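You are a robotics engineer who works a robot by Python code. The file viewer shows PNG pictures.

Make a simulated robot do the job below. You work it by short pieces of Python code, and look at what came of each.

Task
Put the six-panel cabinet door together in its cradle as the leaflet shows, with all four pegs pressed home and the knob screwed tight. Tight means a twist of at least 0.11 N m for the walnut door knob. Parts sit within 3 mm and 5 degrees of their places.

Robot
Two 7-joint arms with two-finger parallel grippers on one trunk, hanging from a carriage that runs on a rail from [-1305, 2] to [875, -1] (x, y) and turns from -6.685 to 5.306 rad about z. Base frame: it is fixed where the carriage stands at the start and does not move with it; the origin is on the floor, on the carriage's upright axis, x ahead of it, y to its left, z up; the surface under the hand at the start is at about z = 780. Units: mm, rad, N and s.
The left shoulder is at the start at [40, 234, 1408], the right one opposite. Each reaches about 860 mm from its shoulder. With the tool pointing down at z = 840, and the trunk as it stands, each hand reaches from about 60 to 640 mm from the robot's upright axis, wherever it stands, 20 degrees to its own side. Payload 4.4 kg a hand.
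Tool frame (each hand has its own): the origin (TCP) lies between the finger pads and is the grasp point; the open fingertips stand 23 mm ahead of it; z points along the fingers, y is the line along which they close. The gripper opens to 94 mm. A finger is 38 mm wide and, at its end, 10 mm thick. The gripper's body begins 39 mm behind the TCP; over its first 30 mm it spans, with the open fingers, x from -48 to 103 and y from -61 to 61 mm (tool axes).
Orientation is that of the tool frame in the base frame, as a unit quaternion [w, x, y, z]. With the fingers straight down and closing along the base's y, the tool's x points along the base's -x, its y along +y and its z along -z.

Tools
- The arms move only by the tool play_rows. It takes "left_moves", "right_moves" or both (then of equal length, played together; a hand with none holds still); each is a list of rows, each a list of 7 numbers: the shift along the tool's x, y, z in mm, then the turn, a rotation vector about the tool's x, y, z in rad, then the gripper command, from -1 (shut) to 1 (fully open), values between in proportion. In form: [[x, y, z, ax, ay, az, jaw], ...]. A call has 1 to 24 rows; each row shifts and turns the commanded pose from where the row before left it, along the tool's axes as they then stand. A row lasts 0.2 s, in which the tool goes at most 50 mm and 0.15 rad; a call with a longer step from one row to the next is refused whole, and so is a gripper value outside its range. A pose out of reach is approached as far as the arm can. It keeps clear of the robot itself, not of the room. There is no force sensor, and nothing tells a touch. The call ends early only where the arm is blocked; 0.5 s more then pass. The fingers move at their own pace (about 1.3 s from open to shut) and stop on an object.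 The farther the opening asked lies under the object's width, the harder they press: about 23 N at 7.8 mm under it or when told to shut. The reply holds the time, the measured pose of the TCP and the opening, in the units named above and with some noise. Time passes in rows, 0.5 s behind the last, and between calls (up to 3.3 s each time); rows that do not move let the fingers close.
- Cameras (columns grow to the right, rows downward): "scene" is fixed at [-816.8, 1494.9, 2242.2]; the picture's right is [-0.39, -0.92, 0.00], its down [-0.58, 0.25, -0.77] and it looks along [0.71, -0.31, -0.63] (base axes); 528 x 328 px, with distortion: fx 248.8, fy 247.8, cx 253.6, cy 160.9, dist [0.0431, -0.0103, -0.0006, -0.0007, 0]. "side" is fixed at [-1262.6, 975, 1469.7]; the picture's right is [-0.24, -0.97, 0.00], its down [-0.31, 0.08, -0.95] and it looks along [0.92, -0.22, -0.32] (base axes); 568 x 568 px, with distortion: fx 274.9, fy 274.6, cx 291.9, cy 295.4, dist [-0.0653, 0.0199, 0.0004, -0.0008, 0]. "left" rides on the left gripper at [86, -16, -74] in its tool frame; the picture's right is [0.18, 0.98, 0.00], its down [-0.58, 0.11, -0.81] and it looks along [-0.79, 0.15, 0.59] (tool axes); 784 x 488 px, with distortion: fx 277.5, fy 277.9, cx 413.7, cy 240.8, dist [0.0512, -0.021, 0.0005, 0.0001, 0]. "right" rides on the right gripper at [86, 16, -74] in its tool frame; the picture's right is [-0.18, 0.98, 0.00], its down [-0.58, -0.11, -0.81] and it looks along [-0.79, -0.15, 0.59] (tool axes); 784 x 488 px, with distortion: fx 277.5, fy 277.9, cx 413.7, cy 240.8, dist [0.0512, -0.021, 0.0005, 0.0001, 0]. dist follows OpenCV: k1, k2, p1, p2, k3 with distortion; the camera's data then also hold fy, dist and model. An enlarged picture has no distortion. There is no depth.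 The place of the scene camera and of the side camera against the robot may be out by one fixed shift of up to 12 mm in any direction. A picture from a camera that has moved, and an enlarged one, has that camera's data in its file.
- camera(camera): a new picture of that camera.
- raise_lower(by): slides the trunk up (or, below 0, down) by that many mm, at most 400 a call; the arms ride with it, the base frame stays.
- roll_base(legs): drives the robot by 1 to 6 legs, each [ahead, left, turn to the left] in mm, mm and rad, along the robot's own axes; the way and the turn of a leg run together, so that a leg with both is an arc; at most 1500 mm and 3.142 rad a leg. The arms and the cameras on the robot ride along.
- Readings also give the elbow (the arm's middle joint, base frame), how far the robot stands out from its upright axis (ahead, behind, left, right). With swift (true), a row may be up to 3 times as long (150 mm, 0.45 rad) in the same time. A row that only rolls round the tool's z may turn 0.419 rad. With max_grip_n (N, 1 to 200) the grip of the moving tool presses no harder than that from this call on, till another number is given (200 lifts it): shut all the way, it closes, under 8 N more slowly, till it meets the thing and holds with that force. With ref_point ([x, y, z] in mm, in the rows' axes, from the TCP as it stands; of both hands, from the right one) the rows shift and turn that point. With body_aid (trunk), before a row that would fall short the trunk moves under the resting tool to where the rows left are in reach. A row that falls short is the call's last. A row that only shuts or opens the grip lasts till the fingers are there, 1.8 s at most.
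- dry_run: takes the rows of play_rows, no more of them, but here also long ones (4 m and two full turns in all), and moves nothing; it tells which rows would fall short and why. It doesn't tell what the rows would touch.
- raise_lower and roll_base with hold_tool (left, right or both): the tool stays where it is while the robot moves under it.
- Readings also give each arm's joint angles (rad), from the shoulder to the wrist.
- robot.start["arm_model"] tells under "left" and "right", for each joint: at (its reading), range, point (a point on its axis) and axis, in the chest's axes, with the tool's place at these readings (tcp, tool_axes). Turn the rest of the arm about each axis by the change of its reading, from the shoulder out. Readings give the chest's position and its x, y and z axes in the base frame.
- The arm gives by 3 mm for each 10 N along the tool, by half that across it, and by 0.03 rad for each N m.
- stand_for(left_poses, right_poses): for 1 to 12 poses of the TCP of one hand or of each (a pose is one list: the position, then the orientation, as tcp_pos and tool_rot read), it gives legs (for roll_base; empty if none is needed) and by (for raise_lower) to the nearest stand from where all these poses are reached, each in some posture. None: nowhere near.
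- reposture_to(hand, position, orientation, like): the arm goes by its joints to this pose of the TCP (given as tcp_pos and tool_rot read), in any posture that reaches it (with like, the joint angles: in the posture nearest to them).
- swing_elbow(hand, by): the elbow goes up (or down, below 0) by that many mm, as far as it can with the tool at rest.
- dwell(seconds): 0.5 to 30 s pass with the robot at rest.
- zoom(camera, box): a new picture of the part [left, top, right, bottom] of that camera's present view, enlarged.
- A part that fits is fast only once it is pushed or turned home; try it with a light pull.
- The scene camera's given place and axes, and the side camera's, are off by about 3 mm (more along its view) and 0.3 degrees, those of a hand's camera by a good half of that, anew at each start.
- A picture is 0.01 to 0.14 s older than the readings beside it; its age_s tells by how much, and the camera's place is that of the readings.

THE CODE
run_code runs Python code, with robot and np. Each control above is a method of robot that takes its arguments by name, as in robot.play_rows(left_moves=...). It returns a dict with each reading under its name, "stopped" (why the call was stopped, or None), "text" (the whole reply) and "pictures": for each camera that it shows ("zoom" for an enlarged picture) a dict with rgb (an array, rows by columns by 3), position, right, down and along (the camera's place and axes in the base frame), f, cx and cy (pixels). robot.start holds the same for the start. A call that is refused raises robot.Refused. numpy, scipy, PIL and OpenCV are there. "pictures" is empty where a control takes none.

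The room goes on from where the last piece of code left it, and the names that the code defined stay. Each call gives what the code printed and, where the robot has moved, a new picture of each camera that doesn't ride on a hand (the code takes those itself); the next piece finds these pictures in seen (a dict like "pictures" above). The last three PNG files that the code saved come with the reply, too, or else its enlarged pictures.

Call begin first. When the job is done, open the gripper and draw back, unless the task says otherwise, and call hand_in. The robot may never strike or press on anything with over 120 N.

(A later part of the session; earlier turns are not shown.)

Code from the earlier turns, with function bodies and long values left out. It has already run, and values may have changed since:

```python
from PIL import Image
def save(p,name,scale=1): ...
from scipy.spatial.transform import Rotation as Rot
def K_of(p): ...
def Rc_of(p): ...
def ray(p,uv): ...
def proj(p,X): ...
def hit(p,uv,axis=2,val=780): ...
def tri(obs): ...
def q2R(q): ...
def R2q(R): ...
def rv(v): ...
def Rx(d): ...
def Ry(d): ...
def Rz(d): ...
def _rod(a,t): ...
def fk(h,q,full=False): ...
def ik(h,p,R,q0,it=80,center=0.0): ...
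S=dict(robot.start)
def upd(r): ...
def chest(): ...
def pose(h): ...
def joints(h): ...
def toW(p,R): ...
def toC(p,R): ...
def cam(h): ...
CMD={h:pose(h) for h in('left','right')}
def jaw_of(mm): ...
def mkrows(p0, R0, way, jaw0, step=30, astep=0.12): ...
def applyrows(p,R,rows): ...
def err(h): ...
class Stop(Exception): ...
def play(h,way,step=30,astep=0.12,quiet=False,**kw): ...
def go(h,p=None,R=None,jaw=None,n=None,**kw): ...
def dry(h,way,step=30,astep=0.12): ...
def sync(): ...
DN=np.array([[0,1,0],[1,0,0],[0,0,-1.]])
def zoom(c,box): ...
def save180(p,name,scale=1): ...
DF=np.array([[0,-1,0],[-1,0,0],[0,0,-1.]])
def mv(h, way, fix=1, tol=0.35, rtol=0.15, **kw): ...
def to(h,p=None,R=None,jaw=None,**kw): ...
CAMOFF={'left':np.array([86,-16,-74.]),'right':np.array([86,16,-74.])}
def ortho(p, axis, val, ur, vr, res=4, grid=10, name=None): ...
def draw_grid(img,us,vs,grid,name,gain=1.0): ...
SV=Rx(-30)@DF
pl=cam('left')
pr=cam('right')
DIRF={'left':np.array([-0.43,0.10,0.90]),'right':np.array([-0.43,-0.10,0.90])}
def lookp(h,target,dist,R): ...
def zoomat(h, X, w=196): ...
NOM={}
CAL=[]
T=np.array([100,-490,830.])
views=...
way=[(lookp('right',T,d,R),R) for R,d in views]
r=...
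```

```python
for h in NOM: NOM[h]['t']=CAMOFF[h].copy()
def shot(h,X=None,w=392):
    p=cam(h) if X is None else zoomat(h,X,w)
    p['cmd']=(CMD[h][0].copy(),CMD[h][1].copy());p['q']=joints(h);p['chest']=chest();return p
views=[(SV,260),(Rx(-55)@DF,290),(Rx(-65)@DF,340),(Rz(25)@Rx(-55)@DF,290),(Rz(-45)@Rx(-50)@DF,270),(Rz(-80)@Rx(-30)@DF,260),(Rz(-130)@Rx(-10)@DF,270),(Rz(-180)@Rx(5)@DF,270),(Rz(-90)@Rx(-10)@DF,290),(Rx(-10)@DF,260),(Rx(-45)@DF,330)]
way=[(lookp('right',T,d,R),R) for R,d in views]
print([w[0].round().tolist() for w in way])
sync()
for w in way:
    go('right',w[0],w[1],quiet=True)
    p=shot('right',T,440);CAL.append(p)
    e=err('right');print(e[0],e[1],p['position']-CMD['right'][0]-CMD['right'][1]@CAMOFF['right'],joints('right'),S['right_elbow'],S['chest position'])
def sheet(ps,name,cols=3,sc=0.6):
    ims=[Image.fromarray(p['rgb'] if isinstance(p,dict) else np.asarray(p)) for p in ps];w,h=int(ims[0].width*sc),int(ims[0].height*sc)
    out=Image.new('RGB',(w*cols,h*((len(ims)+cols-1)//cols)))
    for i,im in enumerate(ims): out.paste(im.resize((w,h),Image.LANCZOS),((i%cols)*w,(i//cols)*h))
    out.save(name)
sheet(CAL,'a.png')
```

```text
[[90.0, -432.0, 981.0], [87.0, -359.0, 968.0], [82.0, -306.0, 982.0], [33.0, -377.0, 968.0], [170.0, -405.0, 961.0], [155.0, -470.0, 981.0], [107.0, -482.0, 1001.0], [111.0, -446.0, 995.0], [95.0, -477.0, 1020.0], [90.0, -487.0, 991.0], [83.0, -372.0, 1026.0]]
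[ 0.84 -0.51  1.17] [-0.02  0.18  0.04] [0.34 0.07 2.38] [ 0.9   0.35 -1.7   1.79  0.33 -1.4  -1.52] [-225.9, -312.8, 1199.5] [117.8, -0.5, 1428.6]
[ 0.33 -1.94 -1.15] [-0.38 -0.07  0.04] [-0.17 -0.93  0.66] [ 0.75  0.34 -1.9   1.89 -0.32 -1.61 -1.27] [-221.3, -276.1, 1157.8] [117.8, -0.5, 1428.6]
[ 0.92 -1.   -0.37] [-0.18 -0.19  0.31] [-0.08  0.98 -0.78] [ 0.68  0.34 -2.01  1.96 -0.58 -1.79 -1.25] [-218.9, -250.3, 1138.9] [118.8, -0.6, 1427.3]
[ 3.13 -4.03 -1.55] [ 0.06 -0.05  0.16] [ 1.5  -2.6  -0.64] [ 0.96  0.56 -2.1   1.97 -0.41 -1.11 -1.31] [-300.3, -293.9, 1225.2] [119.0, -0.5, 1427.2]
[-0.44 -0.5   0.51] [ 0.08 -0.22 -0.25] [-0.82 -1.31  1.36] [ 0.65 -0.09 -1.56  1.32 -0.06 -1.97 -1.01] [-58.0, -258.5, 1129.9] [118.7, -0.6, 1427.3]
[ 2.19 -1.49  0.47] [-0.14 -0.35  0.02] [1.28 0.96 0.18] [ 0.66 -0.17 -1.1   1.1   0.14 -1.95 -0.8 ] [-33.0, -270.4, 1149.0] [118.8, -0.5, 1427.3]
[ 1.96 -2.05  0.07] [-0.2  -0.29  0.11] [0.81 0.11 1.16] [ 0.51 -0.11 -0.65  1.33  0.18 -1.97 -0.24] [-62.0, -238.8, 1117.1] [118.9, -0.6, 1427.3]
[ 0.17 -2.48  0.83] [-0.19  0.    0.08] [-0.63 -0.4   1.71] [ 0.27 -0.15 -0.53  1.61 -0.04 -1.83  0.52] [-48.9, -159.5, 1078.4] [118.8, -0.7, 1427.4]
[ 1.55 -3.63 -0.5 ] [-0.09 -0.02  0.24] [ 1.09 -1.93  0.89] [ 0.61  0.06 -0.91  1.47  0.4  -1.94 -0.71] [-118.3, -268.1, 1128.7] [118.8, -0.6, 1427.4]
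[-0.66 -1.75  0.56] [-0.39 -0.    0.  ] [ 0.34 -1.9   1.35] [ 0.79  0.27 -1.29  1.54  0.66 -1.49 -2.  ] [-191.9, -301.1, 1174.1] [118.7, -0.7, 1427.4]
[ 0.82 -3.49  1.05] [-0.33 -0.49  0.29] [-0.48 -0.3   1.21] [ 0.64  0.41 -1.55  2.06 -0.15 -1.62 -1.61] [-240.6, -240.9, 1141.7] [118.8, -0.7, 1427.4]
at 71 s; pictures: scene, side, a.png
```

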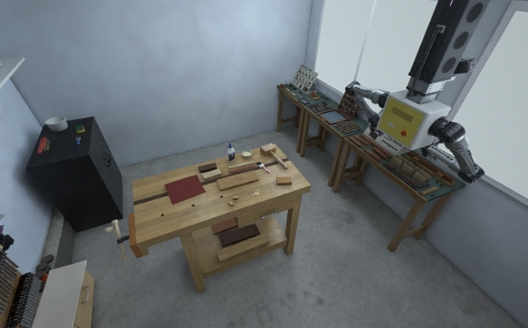

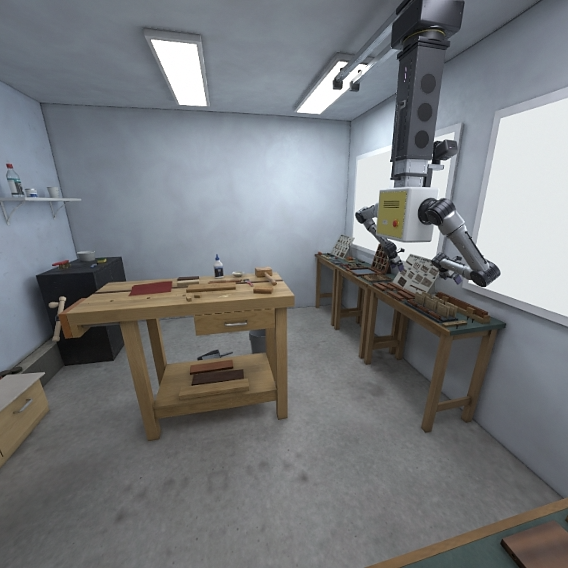

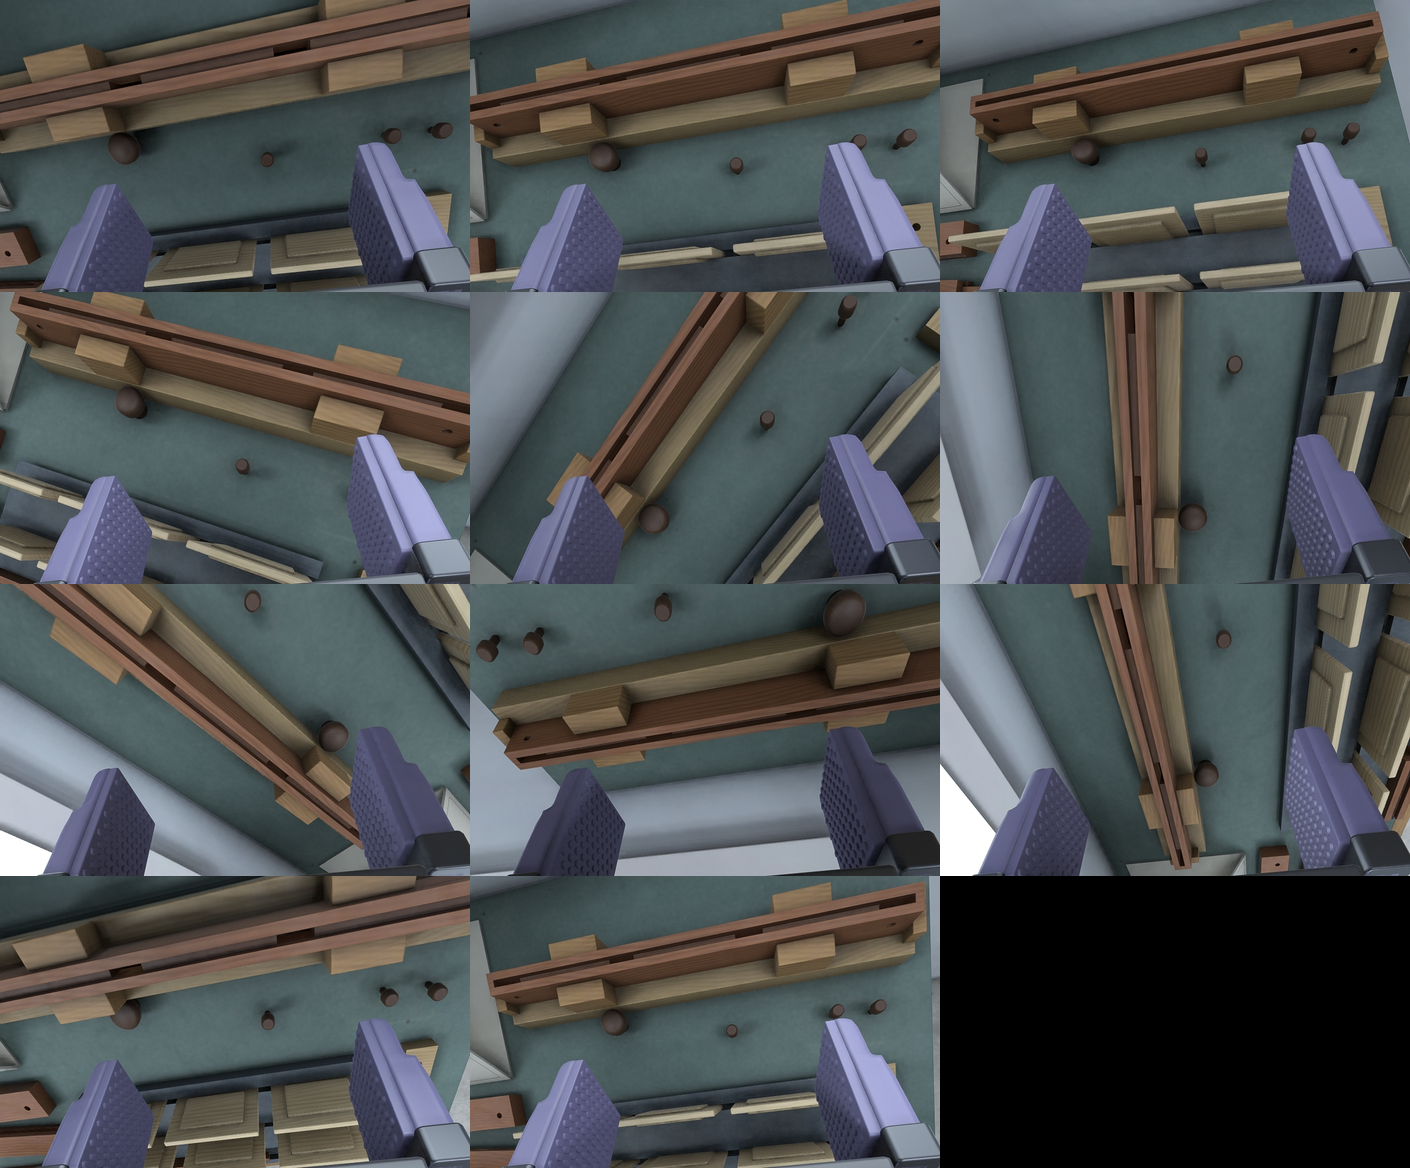

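```python
R=Rx(-40)@DF
go('right',lookp('right',(-20,-512,845),190,R),R)
a=shot('right',(-65,-512,845),150);b=shot('right',(55,-512,845),150);c=shot('right',(-60,-450,800),150);d=shot('right',(0,-512,835),392)
CAL+=[a,b,d]
def bright(p,g=1.4): return np.clip(255*(p['rgb']/255.)**(1/g),0,255).astype(np.uint8)
sheet([bright(x) for x in (a,b,c,d)],'a.png',2,1)
```

```text
right at [ -21.2 -447.9  916. ] err [ 1.75 -1.43 -0.09] [-0.13 -0.44 -0.01] open 93.9 q [ 0.64  0.58 -1.53  1.72 -0.04 -1.12 -1.6 ] t 73.0
at 73 s; pictures: scene, side, a.png
```

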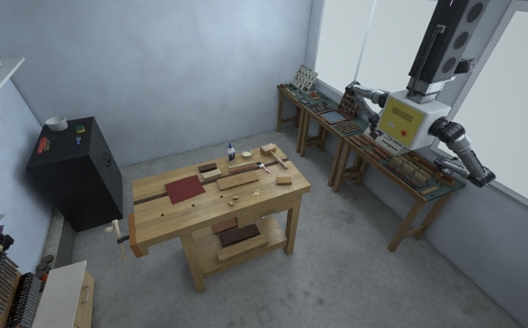

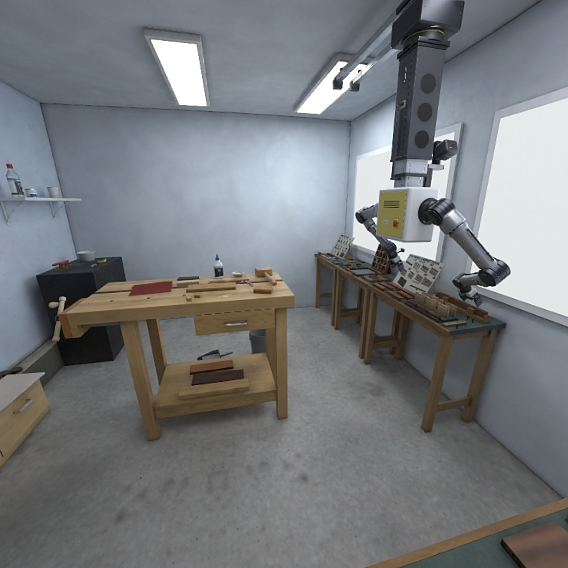

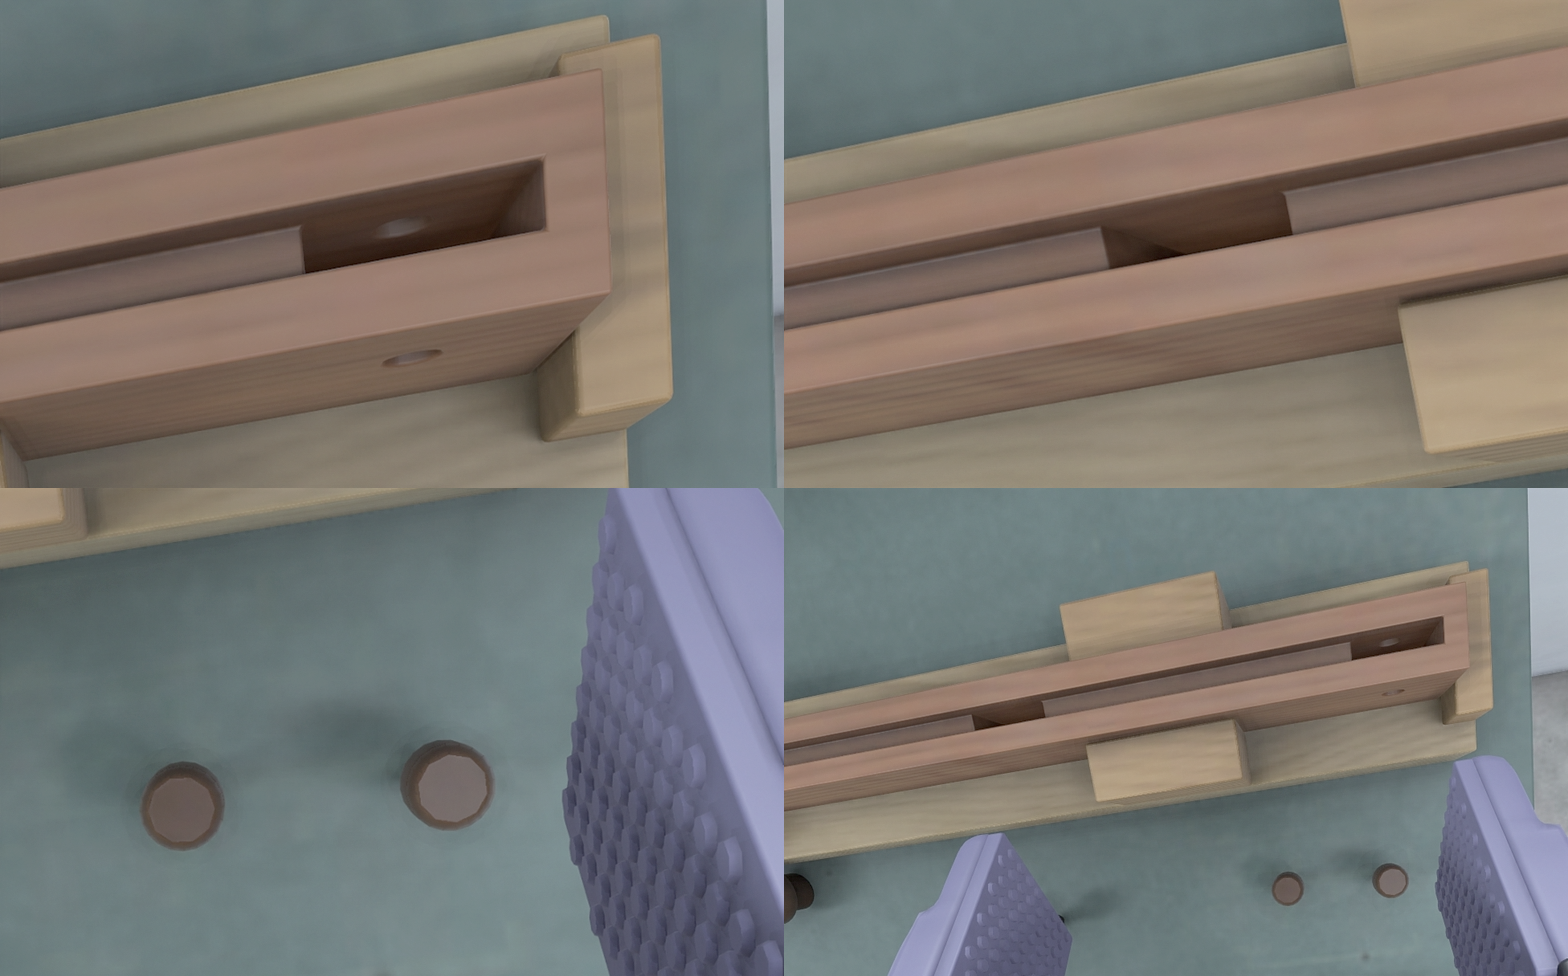

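```python
go('right',(-60,-420,1050),R)
R=Rx(-65)@DF
print(lookp('left',(575,-300,795),230,R))
go('left',lookp('left',(575,-300,795),230,R),R)
a=shot('left',(575,-325,795),150);b=shot('left',(580,-250,795),150);c=shot('left',(500,-300,795),392);d=shot('left',(690,-300,795),392)
CALL=[c,d]
sheet([bright(x,1.2) for x in (a,b,c,d)],'a.png',2,1)
```

```text
right at [ -58.5 -420.7 1046.7] err [ 1.5 -0.7 -3.3] [-0.1  -0.26  0.01] open 93.9 q [ 0.75  0.8  -1.47  2.17  0.12 -1.36 -1.68] t 74.4
[ 581.94 -185.27  862.47]
left at [ 580.7 -185.7  860.6] err [-1.24 -0.43 -1.87] [-0.58 -0.27 -0.12] open 93.8 q [-0.43  1.08 -0.98  1.52 -1.58 -0.99 -0.45] t 76.2
at 76 s; pictures: scene, side, a.png
```

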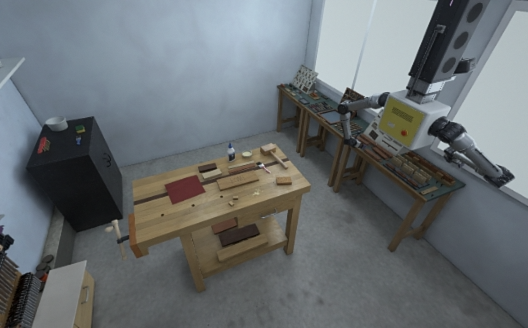

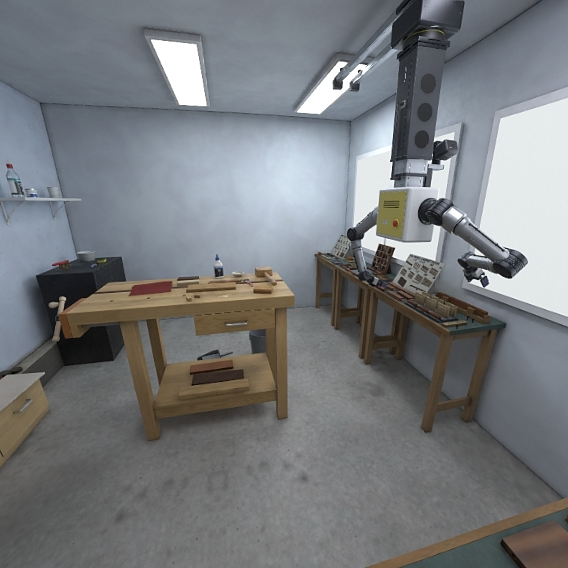

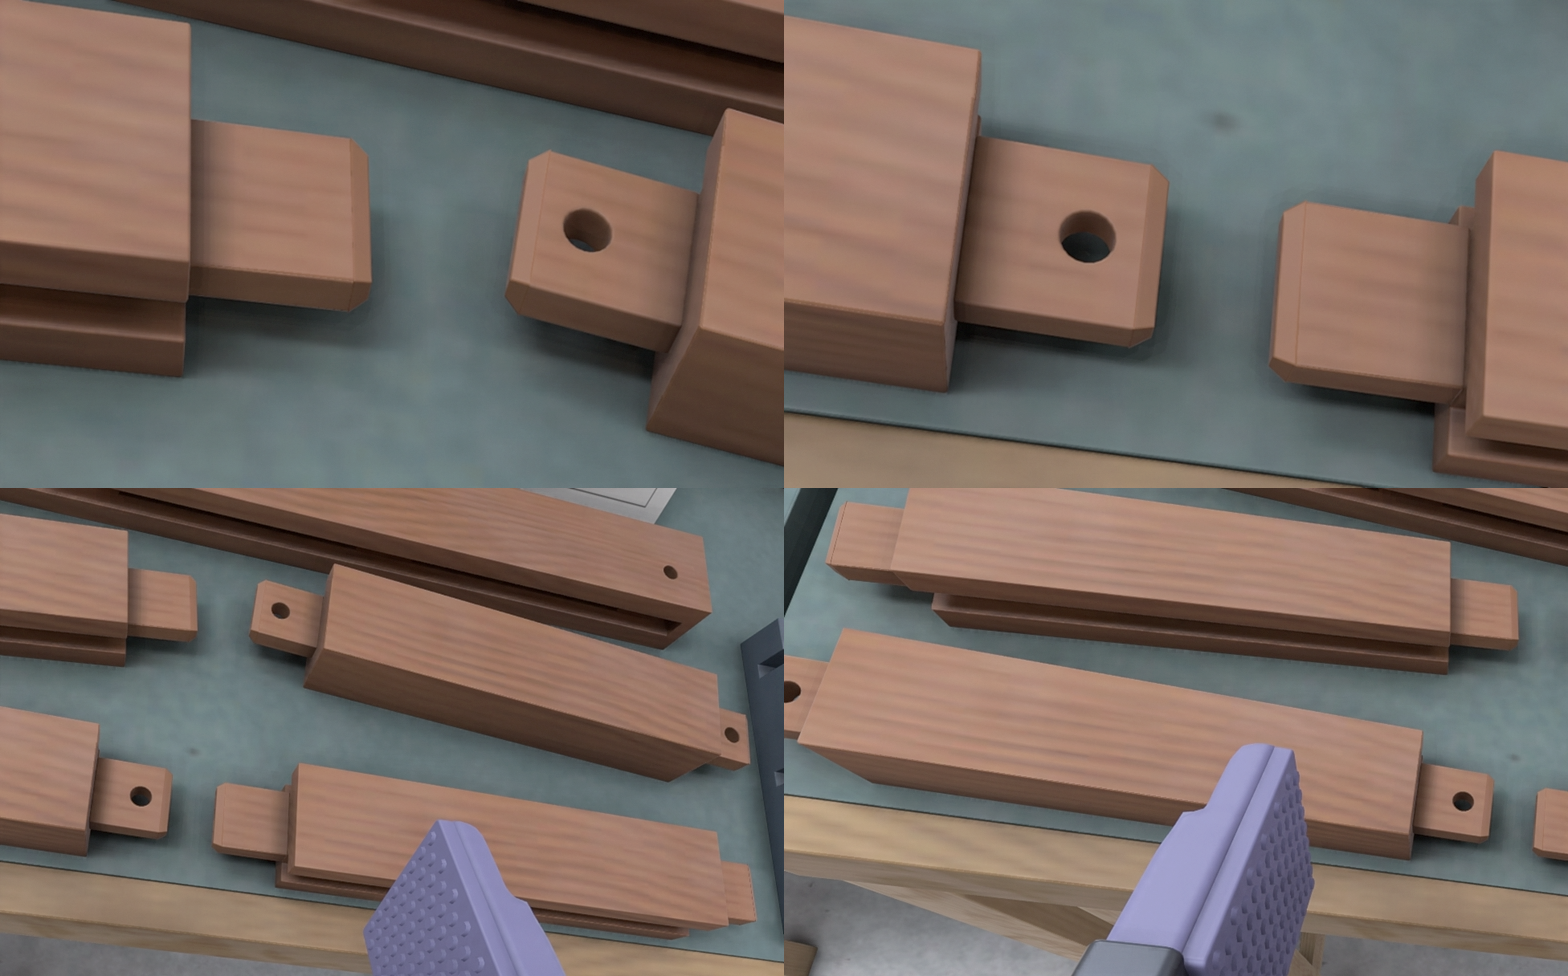

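```python
go('left',(580,-250,1000),R,quiet=True)
def stack(ims,name):
    w=max(i.width for i in ims);out=Image.new('RGB',(w,sum(i.height for i in ims)));y=0
    for i in ims: out.paste(i,(0,y));y+=i.height
    out.save(name)
def og(p,axis,val,ur,vr,res=4,grid=10,gain=1.3):
    img,us,vs=ortho(p,axis,val,ur,vr,res);return draw_grid(img,us,vs,grid,'tmp.jpg',gain)
stack([og(CAL[i],2,845,(-110,340),(-555,-475),3.4) for i in (2,5,7,10)],'a.png')
stack([og(CAL[i],1,-504,(-110,340),(770,860),3.4) for i in (1,2,7)],'b.png')
```

```text
at 78 s; pictures: scene, side, a.png, b.png
```

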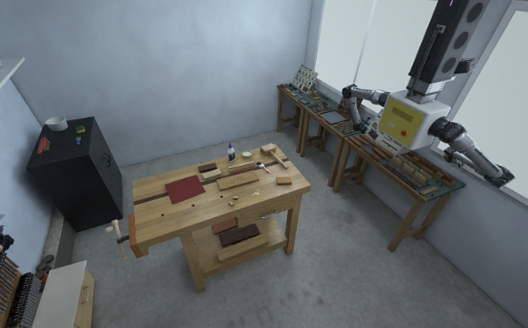

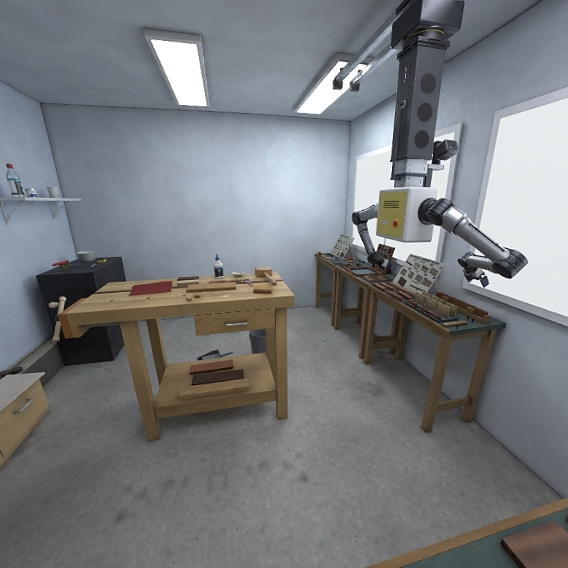

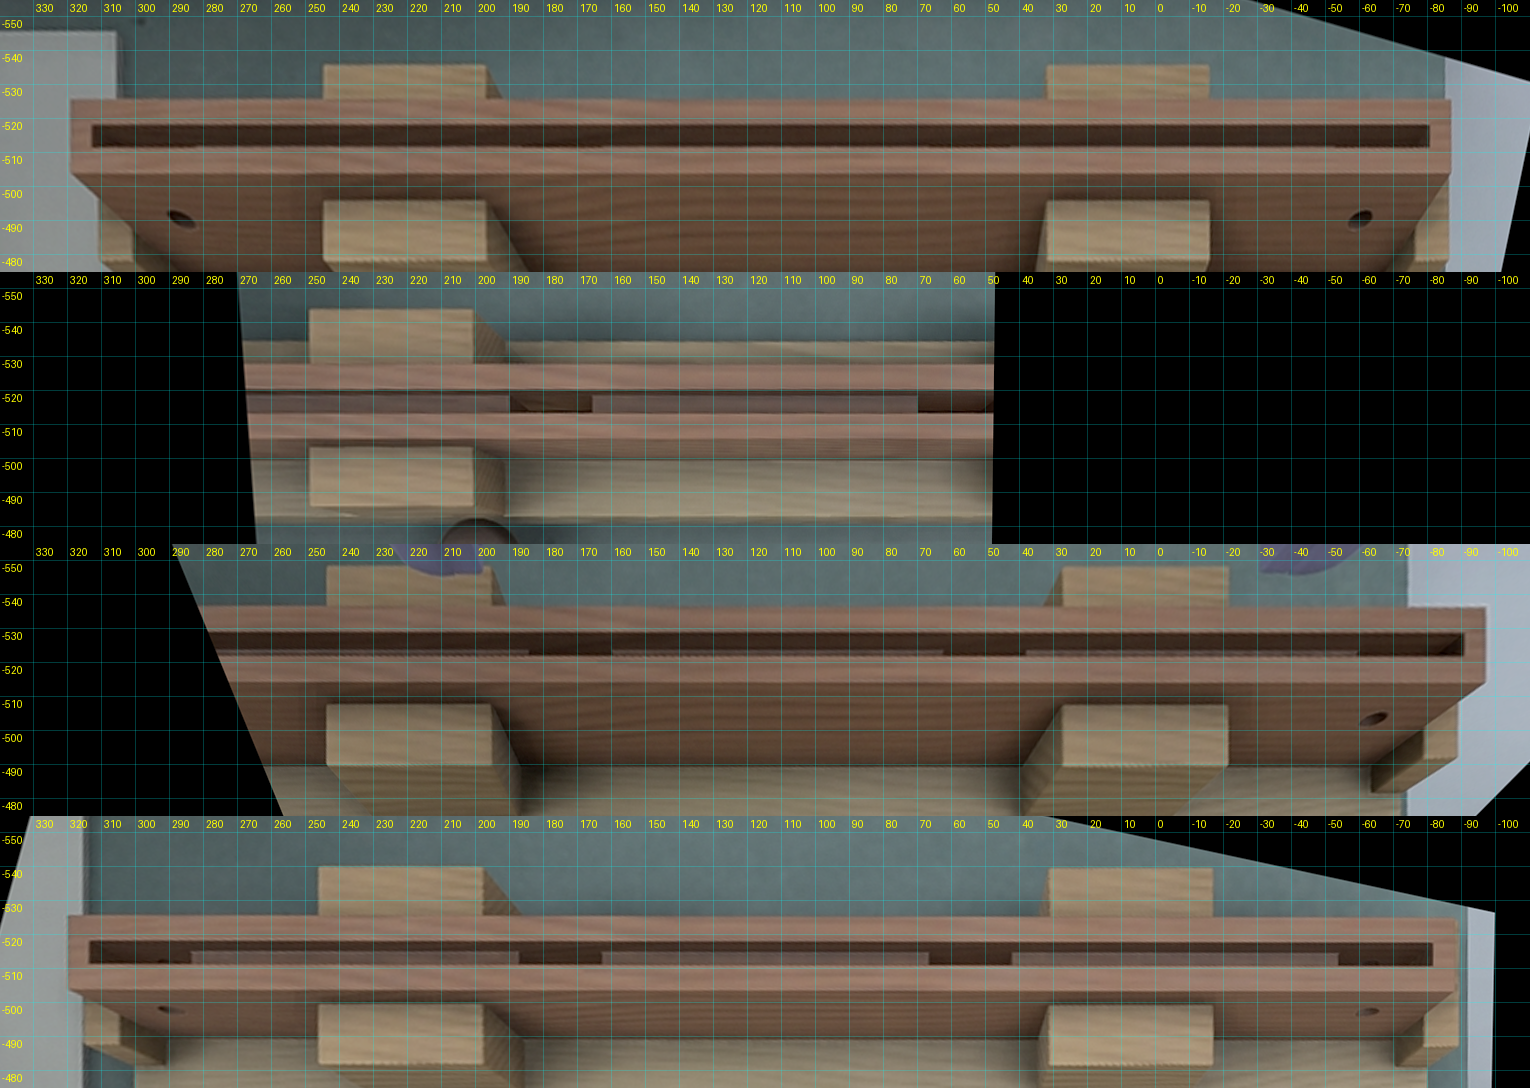

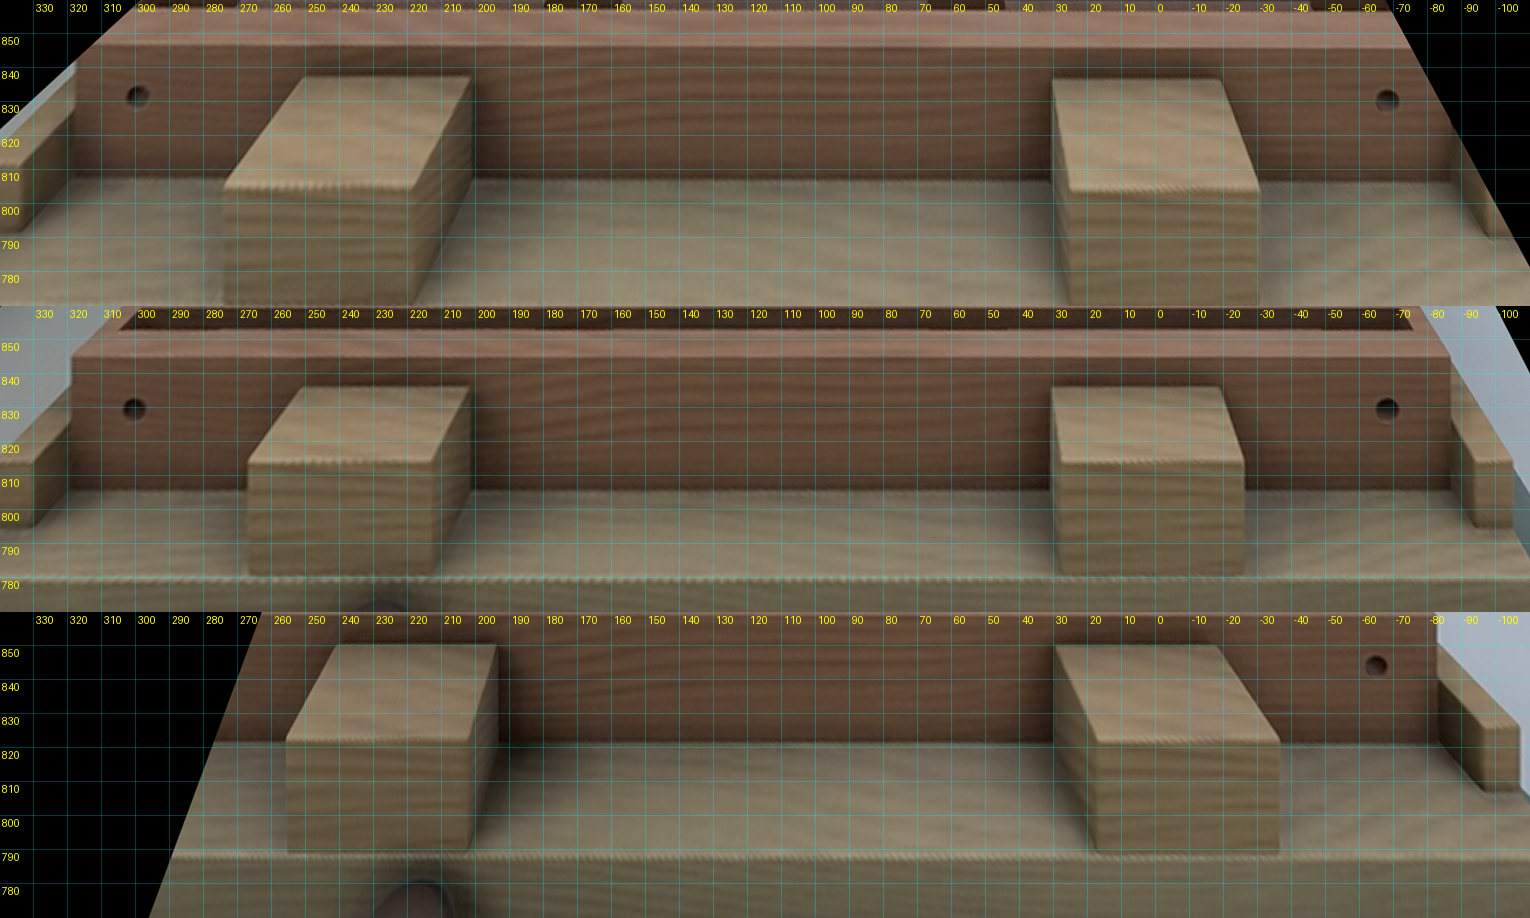

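```python
from scipy.optimize import least_squares
from scipy import ndimage as ndi
MOUNT={'left':np.zeros(6),'right':np.zeros(6)}
def raw(p):
    if 'pos0' not in p:
        p['pos0']=np.array(p['position'],float);p['Rc0']=Rc_of(p)
        h=p.get('hand')
        if h:
            p['Rt0']=p['Rc0'].T@NOM[h]['A'].T
            p['posm']=0.5*(p['pos0']+p['tcp']+p['Rt0']@CAMOFF[h])
            p['sid']=(h,)+tuple(np.round(p['tcp']/0.5).astype(int)//2)
    return p
def campose(p,m=None,d=None):
    raw(p);h=p['hand'];m=MOUNT[h] if m is None else m;d=p.get('d',np.zeros(6)) if d is None else d
    Rt=p['Rt0'];dR=rv(np.radians(d[3:]))
    tcp=p['posm']-Rt@CAMOFF[h]+d[:3]
    pos=tcp+dR@Rt@(CAMOFF[h]+m[:3]);Rcw=dR@Rt@rv(np.radians(m[3:]))@NOM[h]['A']
    return pos,Rcw.T,tcp,dR@Rt
def fixp(p):
    pos,Rc,tcp,Rt=campose(p);p['position']=pos;p['right'],p['down'],p['along']=Rc;p['tcpe']=tcp;p['Rte']=Rt;return p
def prj(p,pos,Rc,X):
    Xc=(X-pos)@Rc.T;return np.stack([Xc[...,0]/Xc[...,2]*p['f']+p['cx'],Xc[...,1]/Xc[...,2]*p['f']+p['cy']],-1),Xc[...,2]
for p in CAL+CALL: raw(p)
print(np.mean([p['Rt0'].T@(p['pos0']-p['tcp']) for p in CAL],0),np.std([p['Rt0'].T@(p['pos0']-p['tcp']) for p in CAL],0))
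pts={2:dict(rl0=(323,65),rl1=(486,65),rr0=(1046,65),rr1=(1209,65),fl0=(323,200),fl1=(486,200),fl2=(323,260),fl3=(486,260),fr0=(1046,200),fr1=(1210,200),fr2=(1046,260),fr3=(1209,260),s0=(70,99),s1=(70,173),s2=(1451,100),s3=(1450,174)),
5:dict(rl0=(309,309),rl1=(473,309),fl0=(309,447),fl1=(473,447),fl2=(309,506),fl3=(473,506)),
7:dict(rl0=(326,566),rr0=(1062,566),rr1=(1228,566),fl0=(326,704),fl1=(491,704),fl2=(326,765),fl3=(491,765),fr0=(1062,705),fr1=(1228,705),fr2=(1062,766),fr3=(1228,766),s2=(1486,607),s3=(1486,682)),
10:dict(rl0=(318,867),rl1=(483,867),rr0=(1049,869),rr1=(1213,869),fl0=(318,1003),fl1=(483,1003),fl2=(318,1063),fl3=(483,1063),fr0=(1049,1005),fr1=(1213,1005),fr2=(1049,1065),fr3=(1213,1065),s0=(67,915),s1=(68,989),s2=(1459,917),s3=(1458,991))}
obs=[];names=list(pts[2])
for k,(i,dd) in enumerate(pts.items()):
    for n,(c,r_) in dd.items():
        X=np.array([340-(c+.5)/3.4,-555+(r_-k*272+.5)/3.4,845]);obs.append((i,names.index(n),proj(CAL[i],X)[0]))
X0=np.array([[340-pts[10][n][0]/3.4,-555+(pts[10][n][1]-816)/3.4,840] for n in names])
def res(v):
    m=v[:6];D=v[6:30].reshape(4,6);X=v[30:].reshape(-1,3);out=[]
    cp={i:campose(CAL[i],m,D[k]) for k,i in enumerate(pts)}
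    for i,j,uv in obs: out+=list((prj(CAL[i],cp[i][0],cp[i][1],X[j])[0]-uv)/0.7)
    return np.r_[out,m/[3,3,3,.5,.5,.5],(D/[.5,.5,.5,.12,.12,.12]).ravel()]
s=least_squares(res,np.r_[np.zeros(30),X0.ravel()]);print(s.x[:6],s.x[6:30].reshape(4,6),np.sqrt(np.mean(s.fun**2)));print(dict(zip(names,s.x[30:].reshape(-1,3).round(1).tolist())))
MOUNT['right']=s.x[:6].copy()
```

```text
[ 86.22  16.45 -75.05] [0.98 0.92 0.72]
[ 3.82  0.86 -0.08 -0.05  0.11 -0.24] [[-0.05 -0.2   0.17 -0.05  0.   -0.09]
 [-0.06 -0.36 -0.03 -0.05  0.01 -0.01]
 [ 0.21  0.27  0.23  0.02 -0.02  0.  ]
 [-0.1   0.29 -0.37  0.09  0.01  0.11]] 0.3594179193449977
{'rl0': [247.2, -545.3, 842.8], 'rl1': [198.3, -545.6, 842.6], 'rr0': [29.5, -545.8, 843.1], 'rr1': [-19.7, -546.2, 842.9], 'fl0': [246.9, -504.3, 843.2], 'fl1': [198.1, -504.6, 843.1], 'fl2': [247.2, -486.7, 842.6], 'fl3': [198.2, -486.9, 842.5], 'fr0': [29.3, -505.2, 842.8], 'fr1': [-20.1, -505.6, 842.5], 'fr2': [29.2, -487.3, 842.5], 'fr3': [-20.1, -487.6, 842.4], 's0': [314.9, -526.5, 850.8], 's1': [314.9, -505.1, 850.6], 's2': [-89.7, -529.4, 849.0], 's3': [-89.5, -507.7, 849.0]}
at 78 s; pictures: none, as the robot has not moved
```

```python
go('right',(-230,-380,1080),Rx(-40)@DF)
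T=np.array([140,-500,830.])
views=[(Rx(-45)@DF,330),(SV,260),(Rx(-55)@DF,290),(Rx(-65)@DF,340),(Rz(-25)@Rx(-55)@DF,300),(Rz(40)@Rx(-45)@DF,280),(Rz(80)@Rx(-25)@DF,270),(Rz(130)@Rx(-10)@DF,270),(Rz(180)@Rx(5)@DF,270),(Rz(180)@Rx(20)@DF,290),(Rz(90)@Rx(-10)@DF,290),(Rx(-10)@DF,270)]
way=[((330,-300,1060),Rx(-45)@DF)]+[(lookp('left',T,d,R),R) for R,d in views]
print([np.round(w[0]).tolist() for w in way]);print(dry('left',way)['text'])
go('left',*way[0])
CL=[]
for w in way[1:]:
    go('left',w[0],w[1],quiet=True)
    p=shot('left',T,440);CL.append(p)
    e=err('left');print(e[0],e[1],p['position']-CMD['left'][0]-CMD['left'][1]@CAMOFF['left'],joints('left'),S['left_elbow'],S['chest position'])
sheet(CL,'a.png')
```

```text
right at [-226.1 -379.3 1079. ] err [ 3.9  0.7 -1. ] [-0.13 -0.44 -0.01] open 93.9 q [ 0.71  1.32 -1.44  2.3   0.17 -0.96 -1.71] t 79.5
[[330, -300, 1060], [157.0, -382.0, 1026.0], [150.0, -442.0, 981.0], [153.0, -369.0, 968.0], [158.0, -316.0, 982.0], [210.0, -383.0, 977.0], [84.0, -415.0, 980.0], [98.0, -482.0, 995.0], [133.0, -492.0, 1001.0], [129.0, -456.0, 995.0], [127.0, -400.0, 992.0], [145.0, -487.0, 1020.0], [151.0, -500.0, 1001.0]]
every row is in reach
left at [ 328.4 -297.9 1059.4] err [-1.6  2.1 -0.6] [-0.26 -0.24 -0.16] open 93.8 q [-0.03  0.92 -0.97  2.48 -0.31 -1.39 -1.86] t 81.7
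[-2.02 -0.89  1.95] [-0.26 -0.24 -0.16] [-2.92 -0.9   2.11] [ 0.23  0.35 -1.08  2.08 -0.35 -1.53 -2.03] [449.8, -145.4, 1079.0] [118.0, -0.1, 1427.2]
[-0.44 -1.91  0.47] [-0.33 -0.14  0.12] [-0.44 -0.53  1.68] [ 0.34  0.27 -0.98  1.81 -0.01 -1.49 -2.12] [423.2, -185.9, 1089.0] [118.0, 0.0, 1427.2]
[-1.33 -1.24 -1.55] [-0.56 -0.25  0.04] [-0.83  1.67 -0.44] [ 0.13  0.35 -1.15  1.9  -0.66 -1.3  -1.84] [452.2, -109.6, 1071.0] [117.9, -0.3, 1427.5]
[ 0.08  1.   -0.37] [-0.4  0.   0. ] [-1.12  1.48 -1.38] [ 0.03  0.4  -1.23  1.97 -0.96 -1.32 -1.72] [468.9, -71.8, 1070.1] [118.0, -0.1, 1427.5]
[-2.3   2.25 -1.91] [-0.34 -0.08  0.12] [-1.27  1.08 -2.1 ] [ 0.29  0.69 -1.25  2.02 -0.41 -0.9  -1.94] [563.6, -144.7, 1136.0] [117.9, 0.0, 1427.5]
[-0.62  1.02 -0.85] [-0.5  -0.15  0.29] [-1.53  1.24 -2.78] [ 0.25 -0.1  -0.98  1.5  -0.65 -1.78 -1.56] [287.1, -153.1, 1072.5] [118.0, -0.1, 1427.5]
[-0.82  0.47  0.47] [-0.44 -0.24 -0.32] [-1.26  1.91  1.46] [ 0.47 -0.21 -0.7   1.26 -0.24 -1.97 -1.1 ] [249.7, -233.2, 1113.5] [117.9, -0.1, 1426.7]
[-2.46  1.15  0.47] [-0.4  -0.16 -0.11] [-0.71  0.51  0.36] [ 0.43 -0.21 -0.41  1.36 -0.09 -1.98 -0.42] [257.4, -221.1, 1109.5] [118.0, -0.2, 1427.2]
[-0.97 -0.58  0.93] [-0.35 -0.17 -0.24] [-1.67  0.2  -0.49] [ 0.24 -0.18 -0.43  1.62 -0.11 -1.83  0.44] [269.9, -156.0, 1076.4] [118.1, -0.2, 1426.8]
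[-0.77  0.38  0.61] [-0.62 -0.41 -0.01] [-2.17  1.06 -1.62] [ 0.02 -0.1  -0.57  1.87 -0.28 -1.63  0.53] [295.6, -78.8, 1056.1] [117.9, -0.4, 1426.8]
[-1.35  0.27  1.1 ] [-0.45 -0.21 -0.15] [-0.99 -1.03  0.39] [ 0.58  0.08 -0.83  1.5   0.36 -1.96 -0.74] [353.4, -267.4, 1124.4] [118.0, -0.1, 1426.8]
[-3.13  0.02  1.17] [-0.39 -0.51 -0.28] [-3.33 -0.94  1.36] [ 0.76  0.31 -1.21  1.57  0.64 -1.53 -2.02] [430.3, -308.0, 1168.9] [118.0, -0.2, 1426.8]
at 104 s; pictures: scene, side, a.png
```

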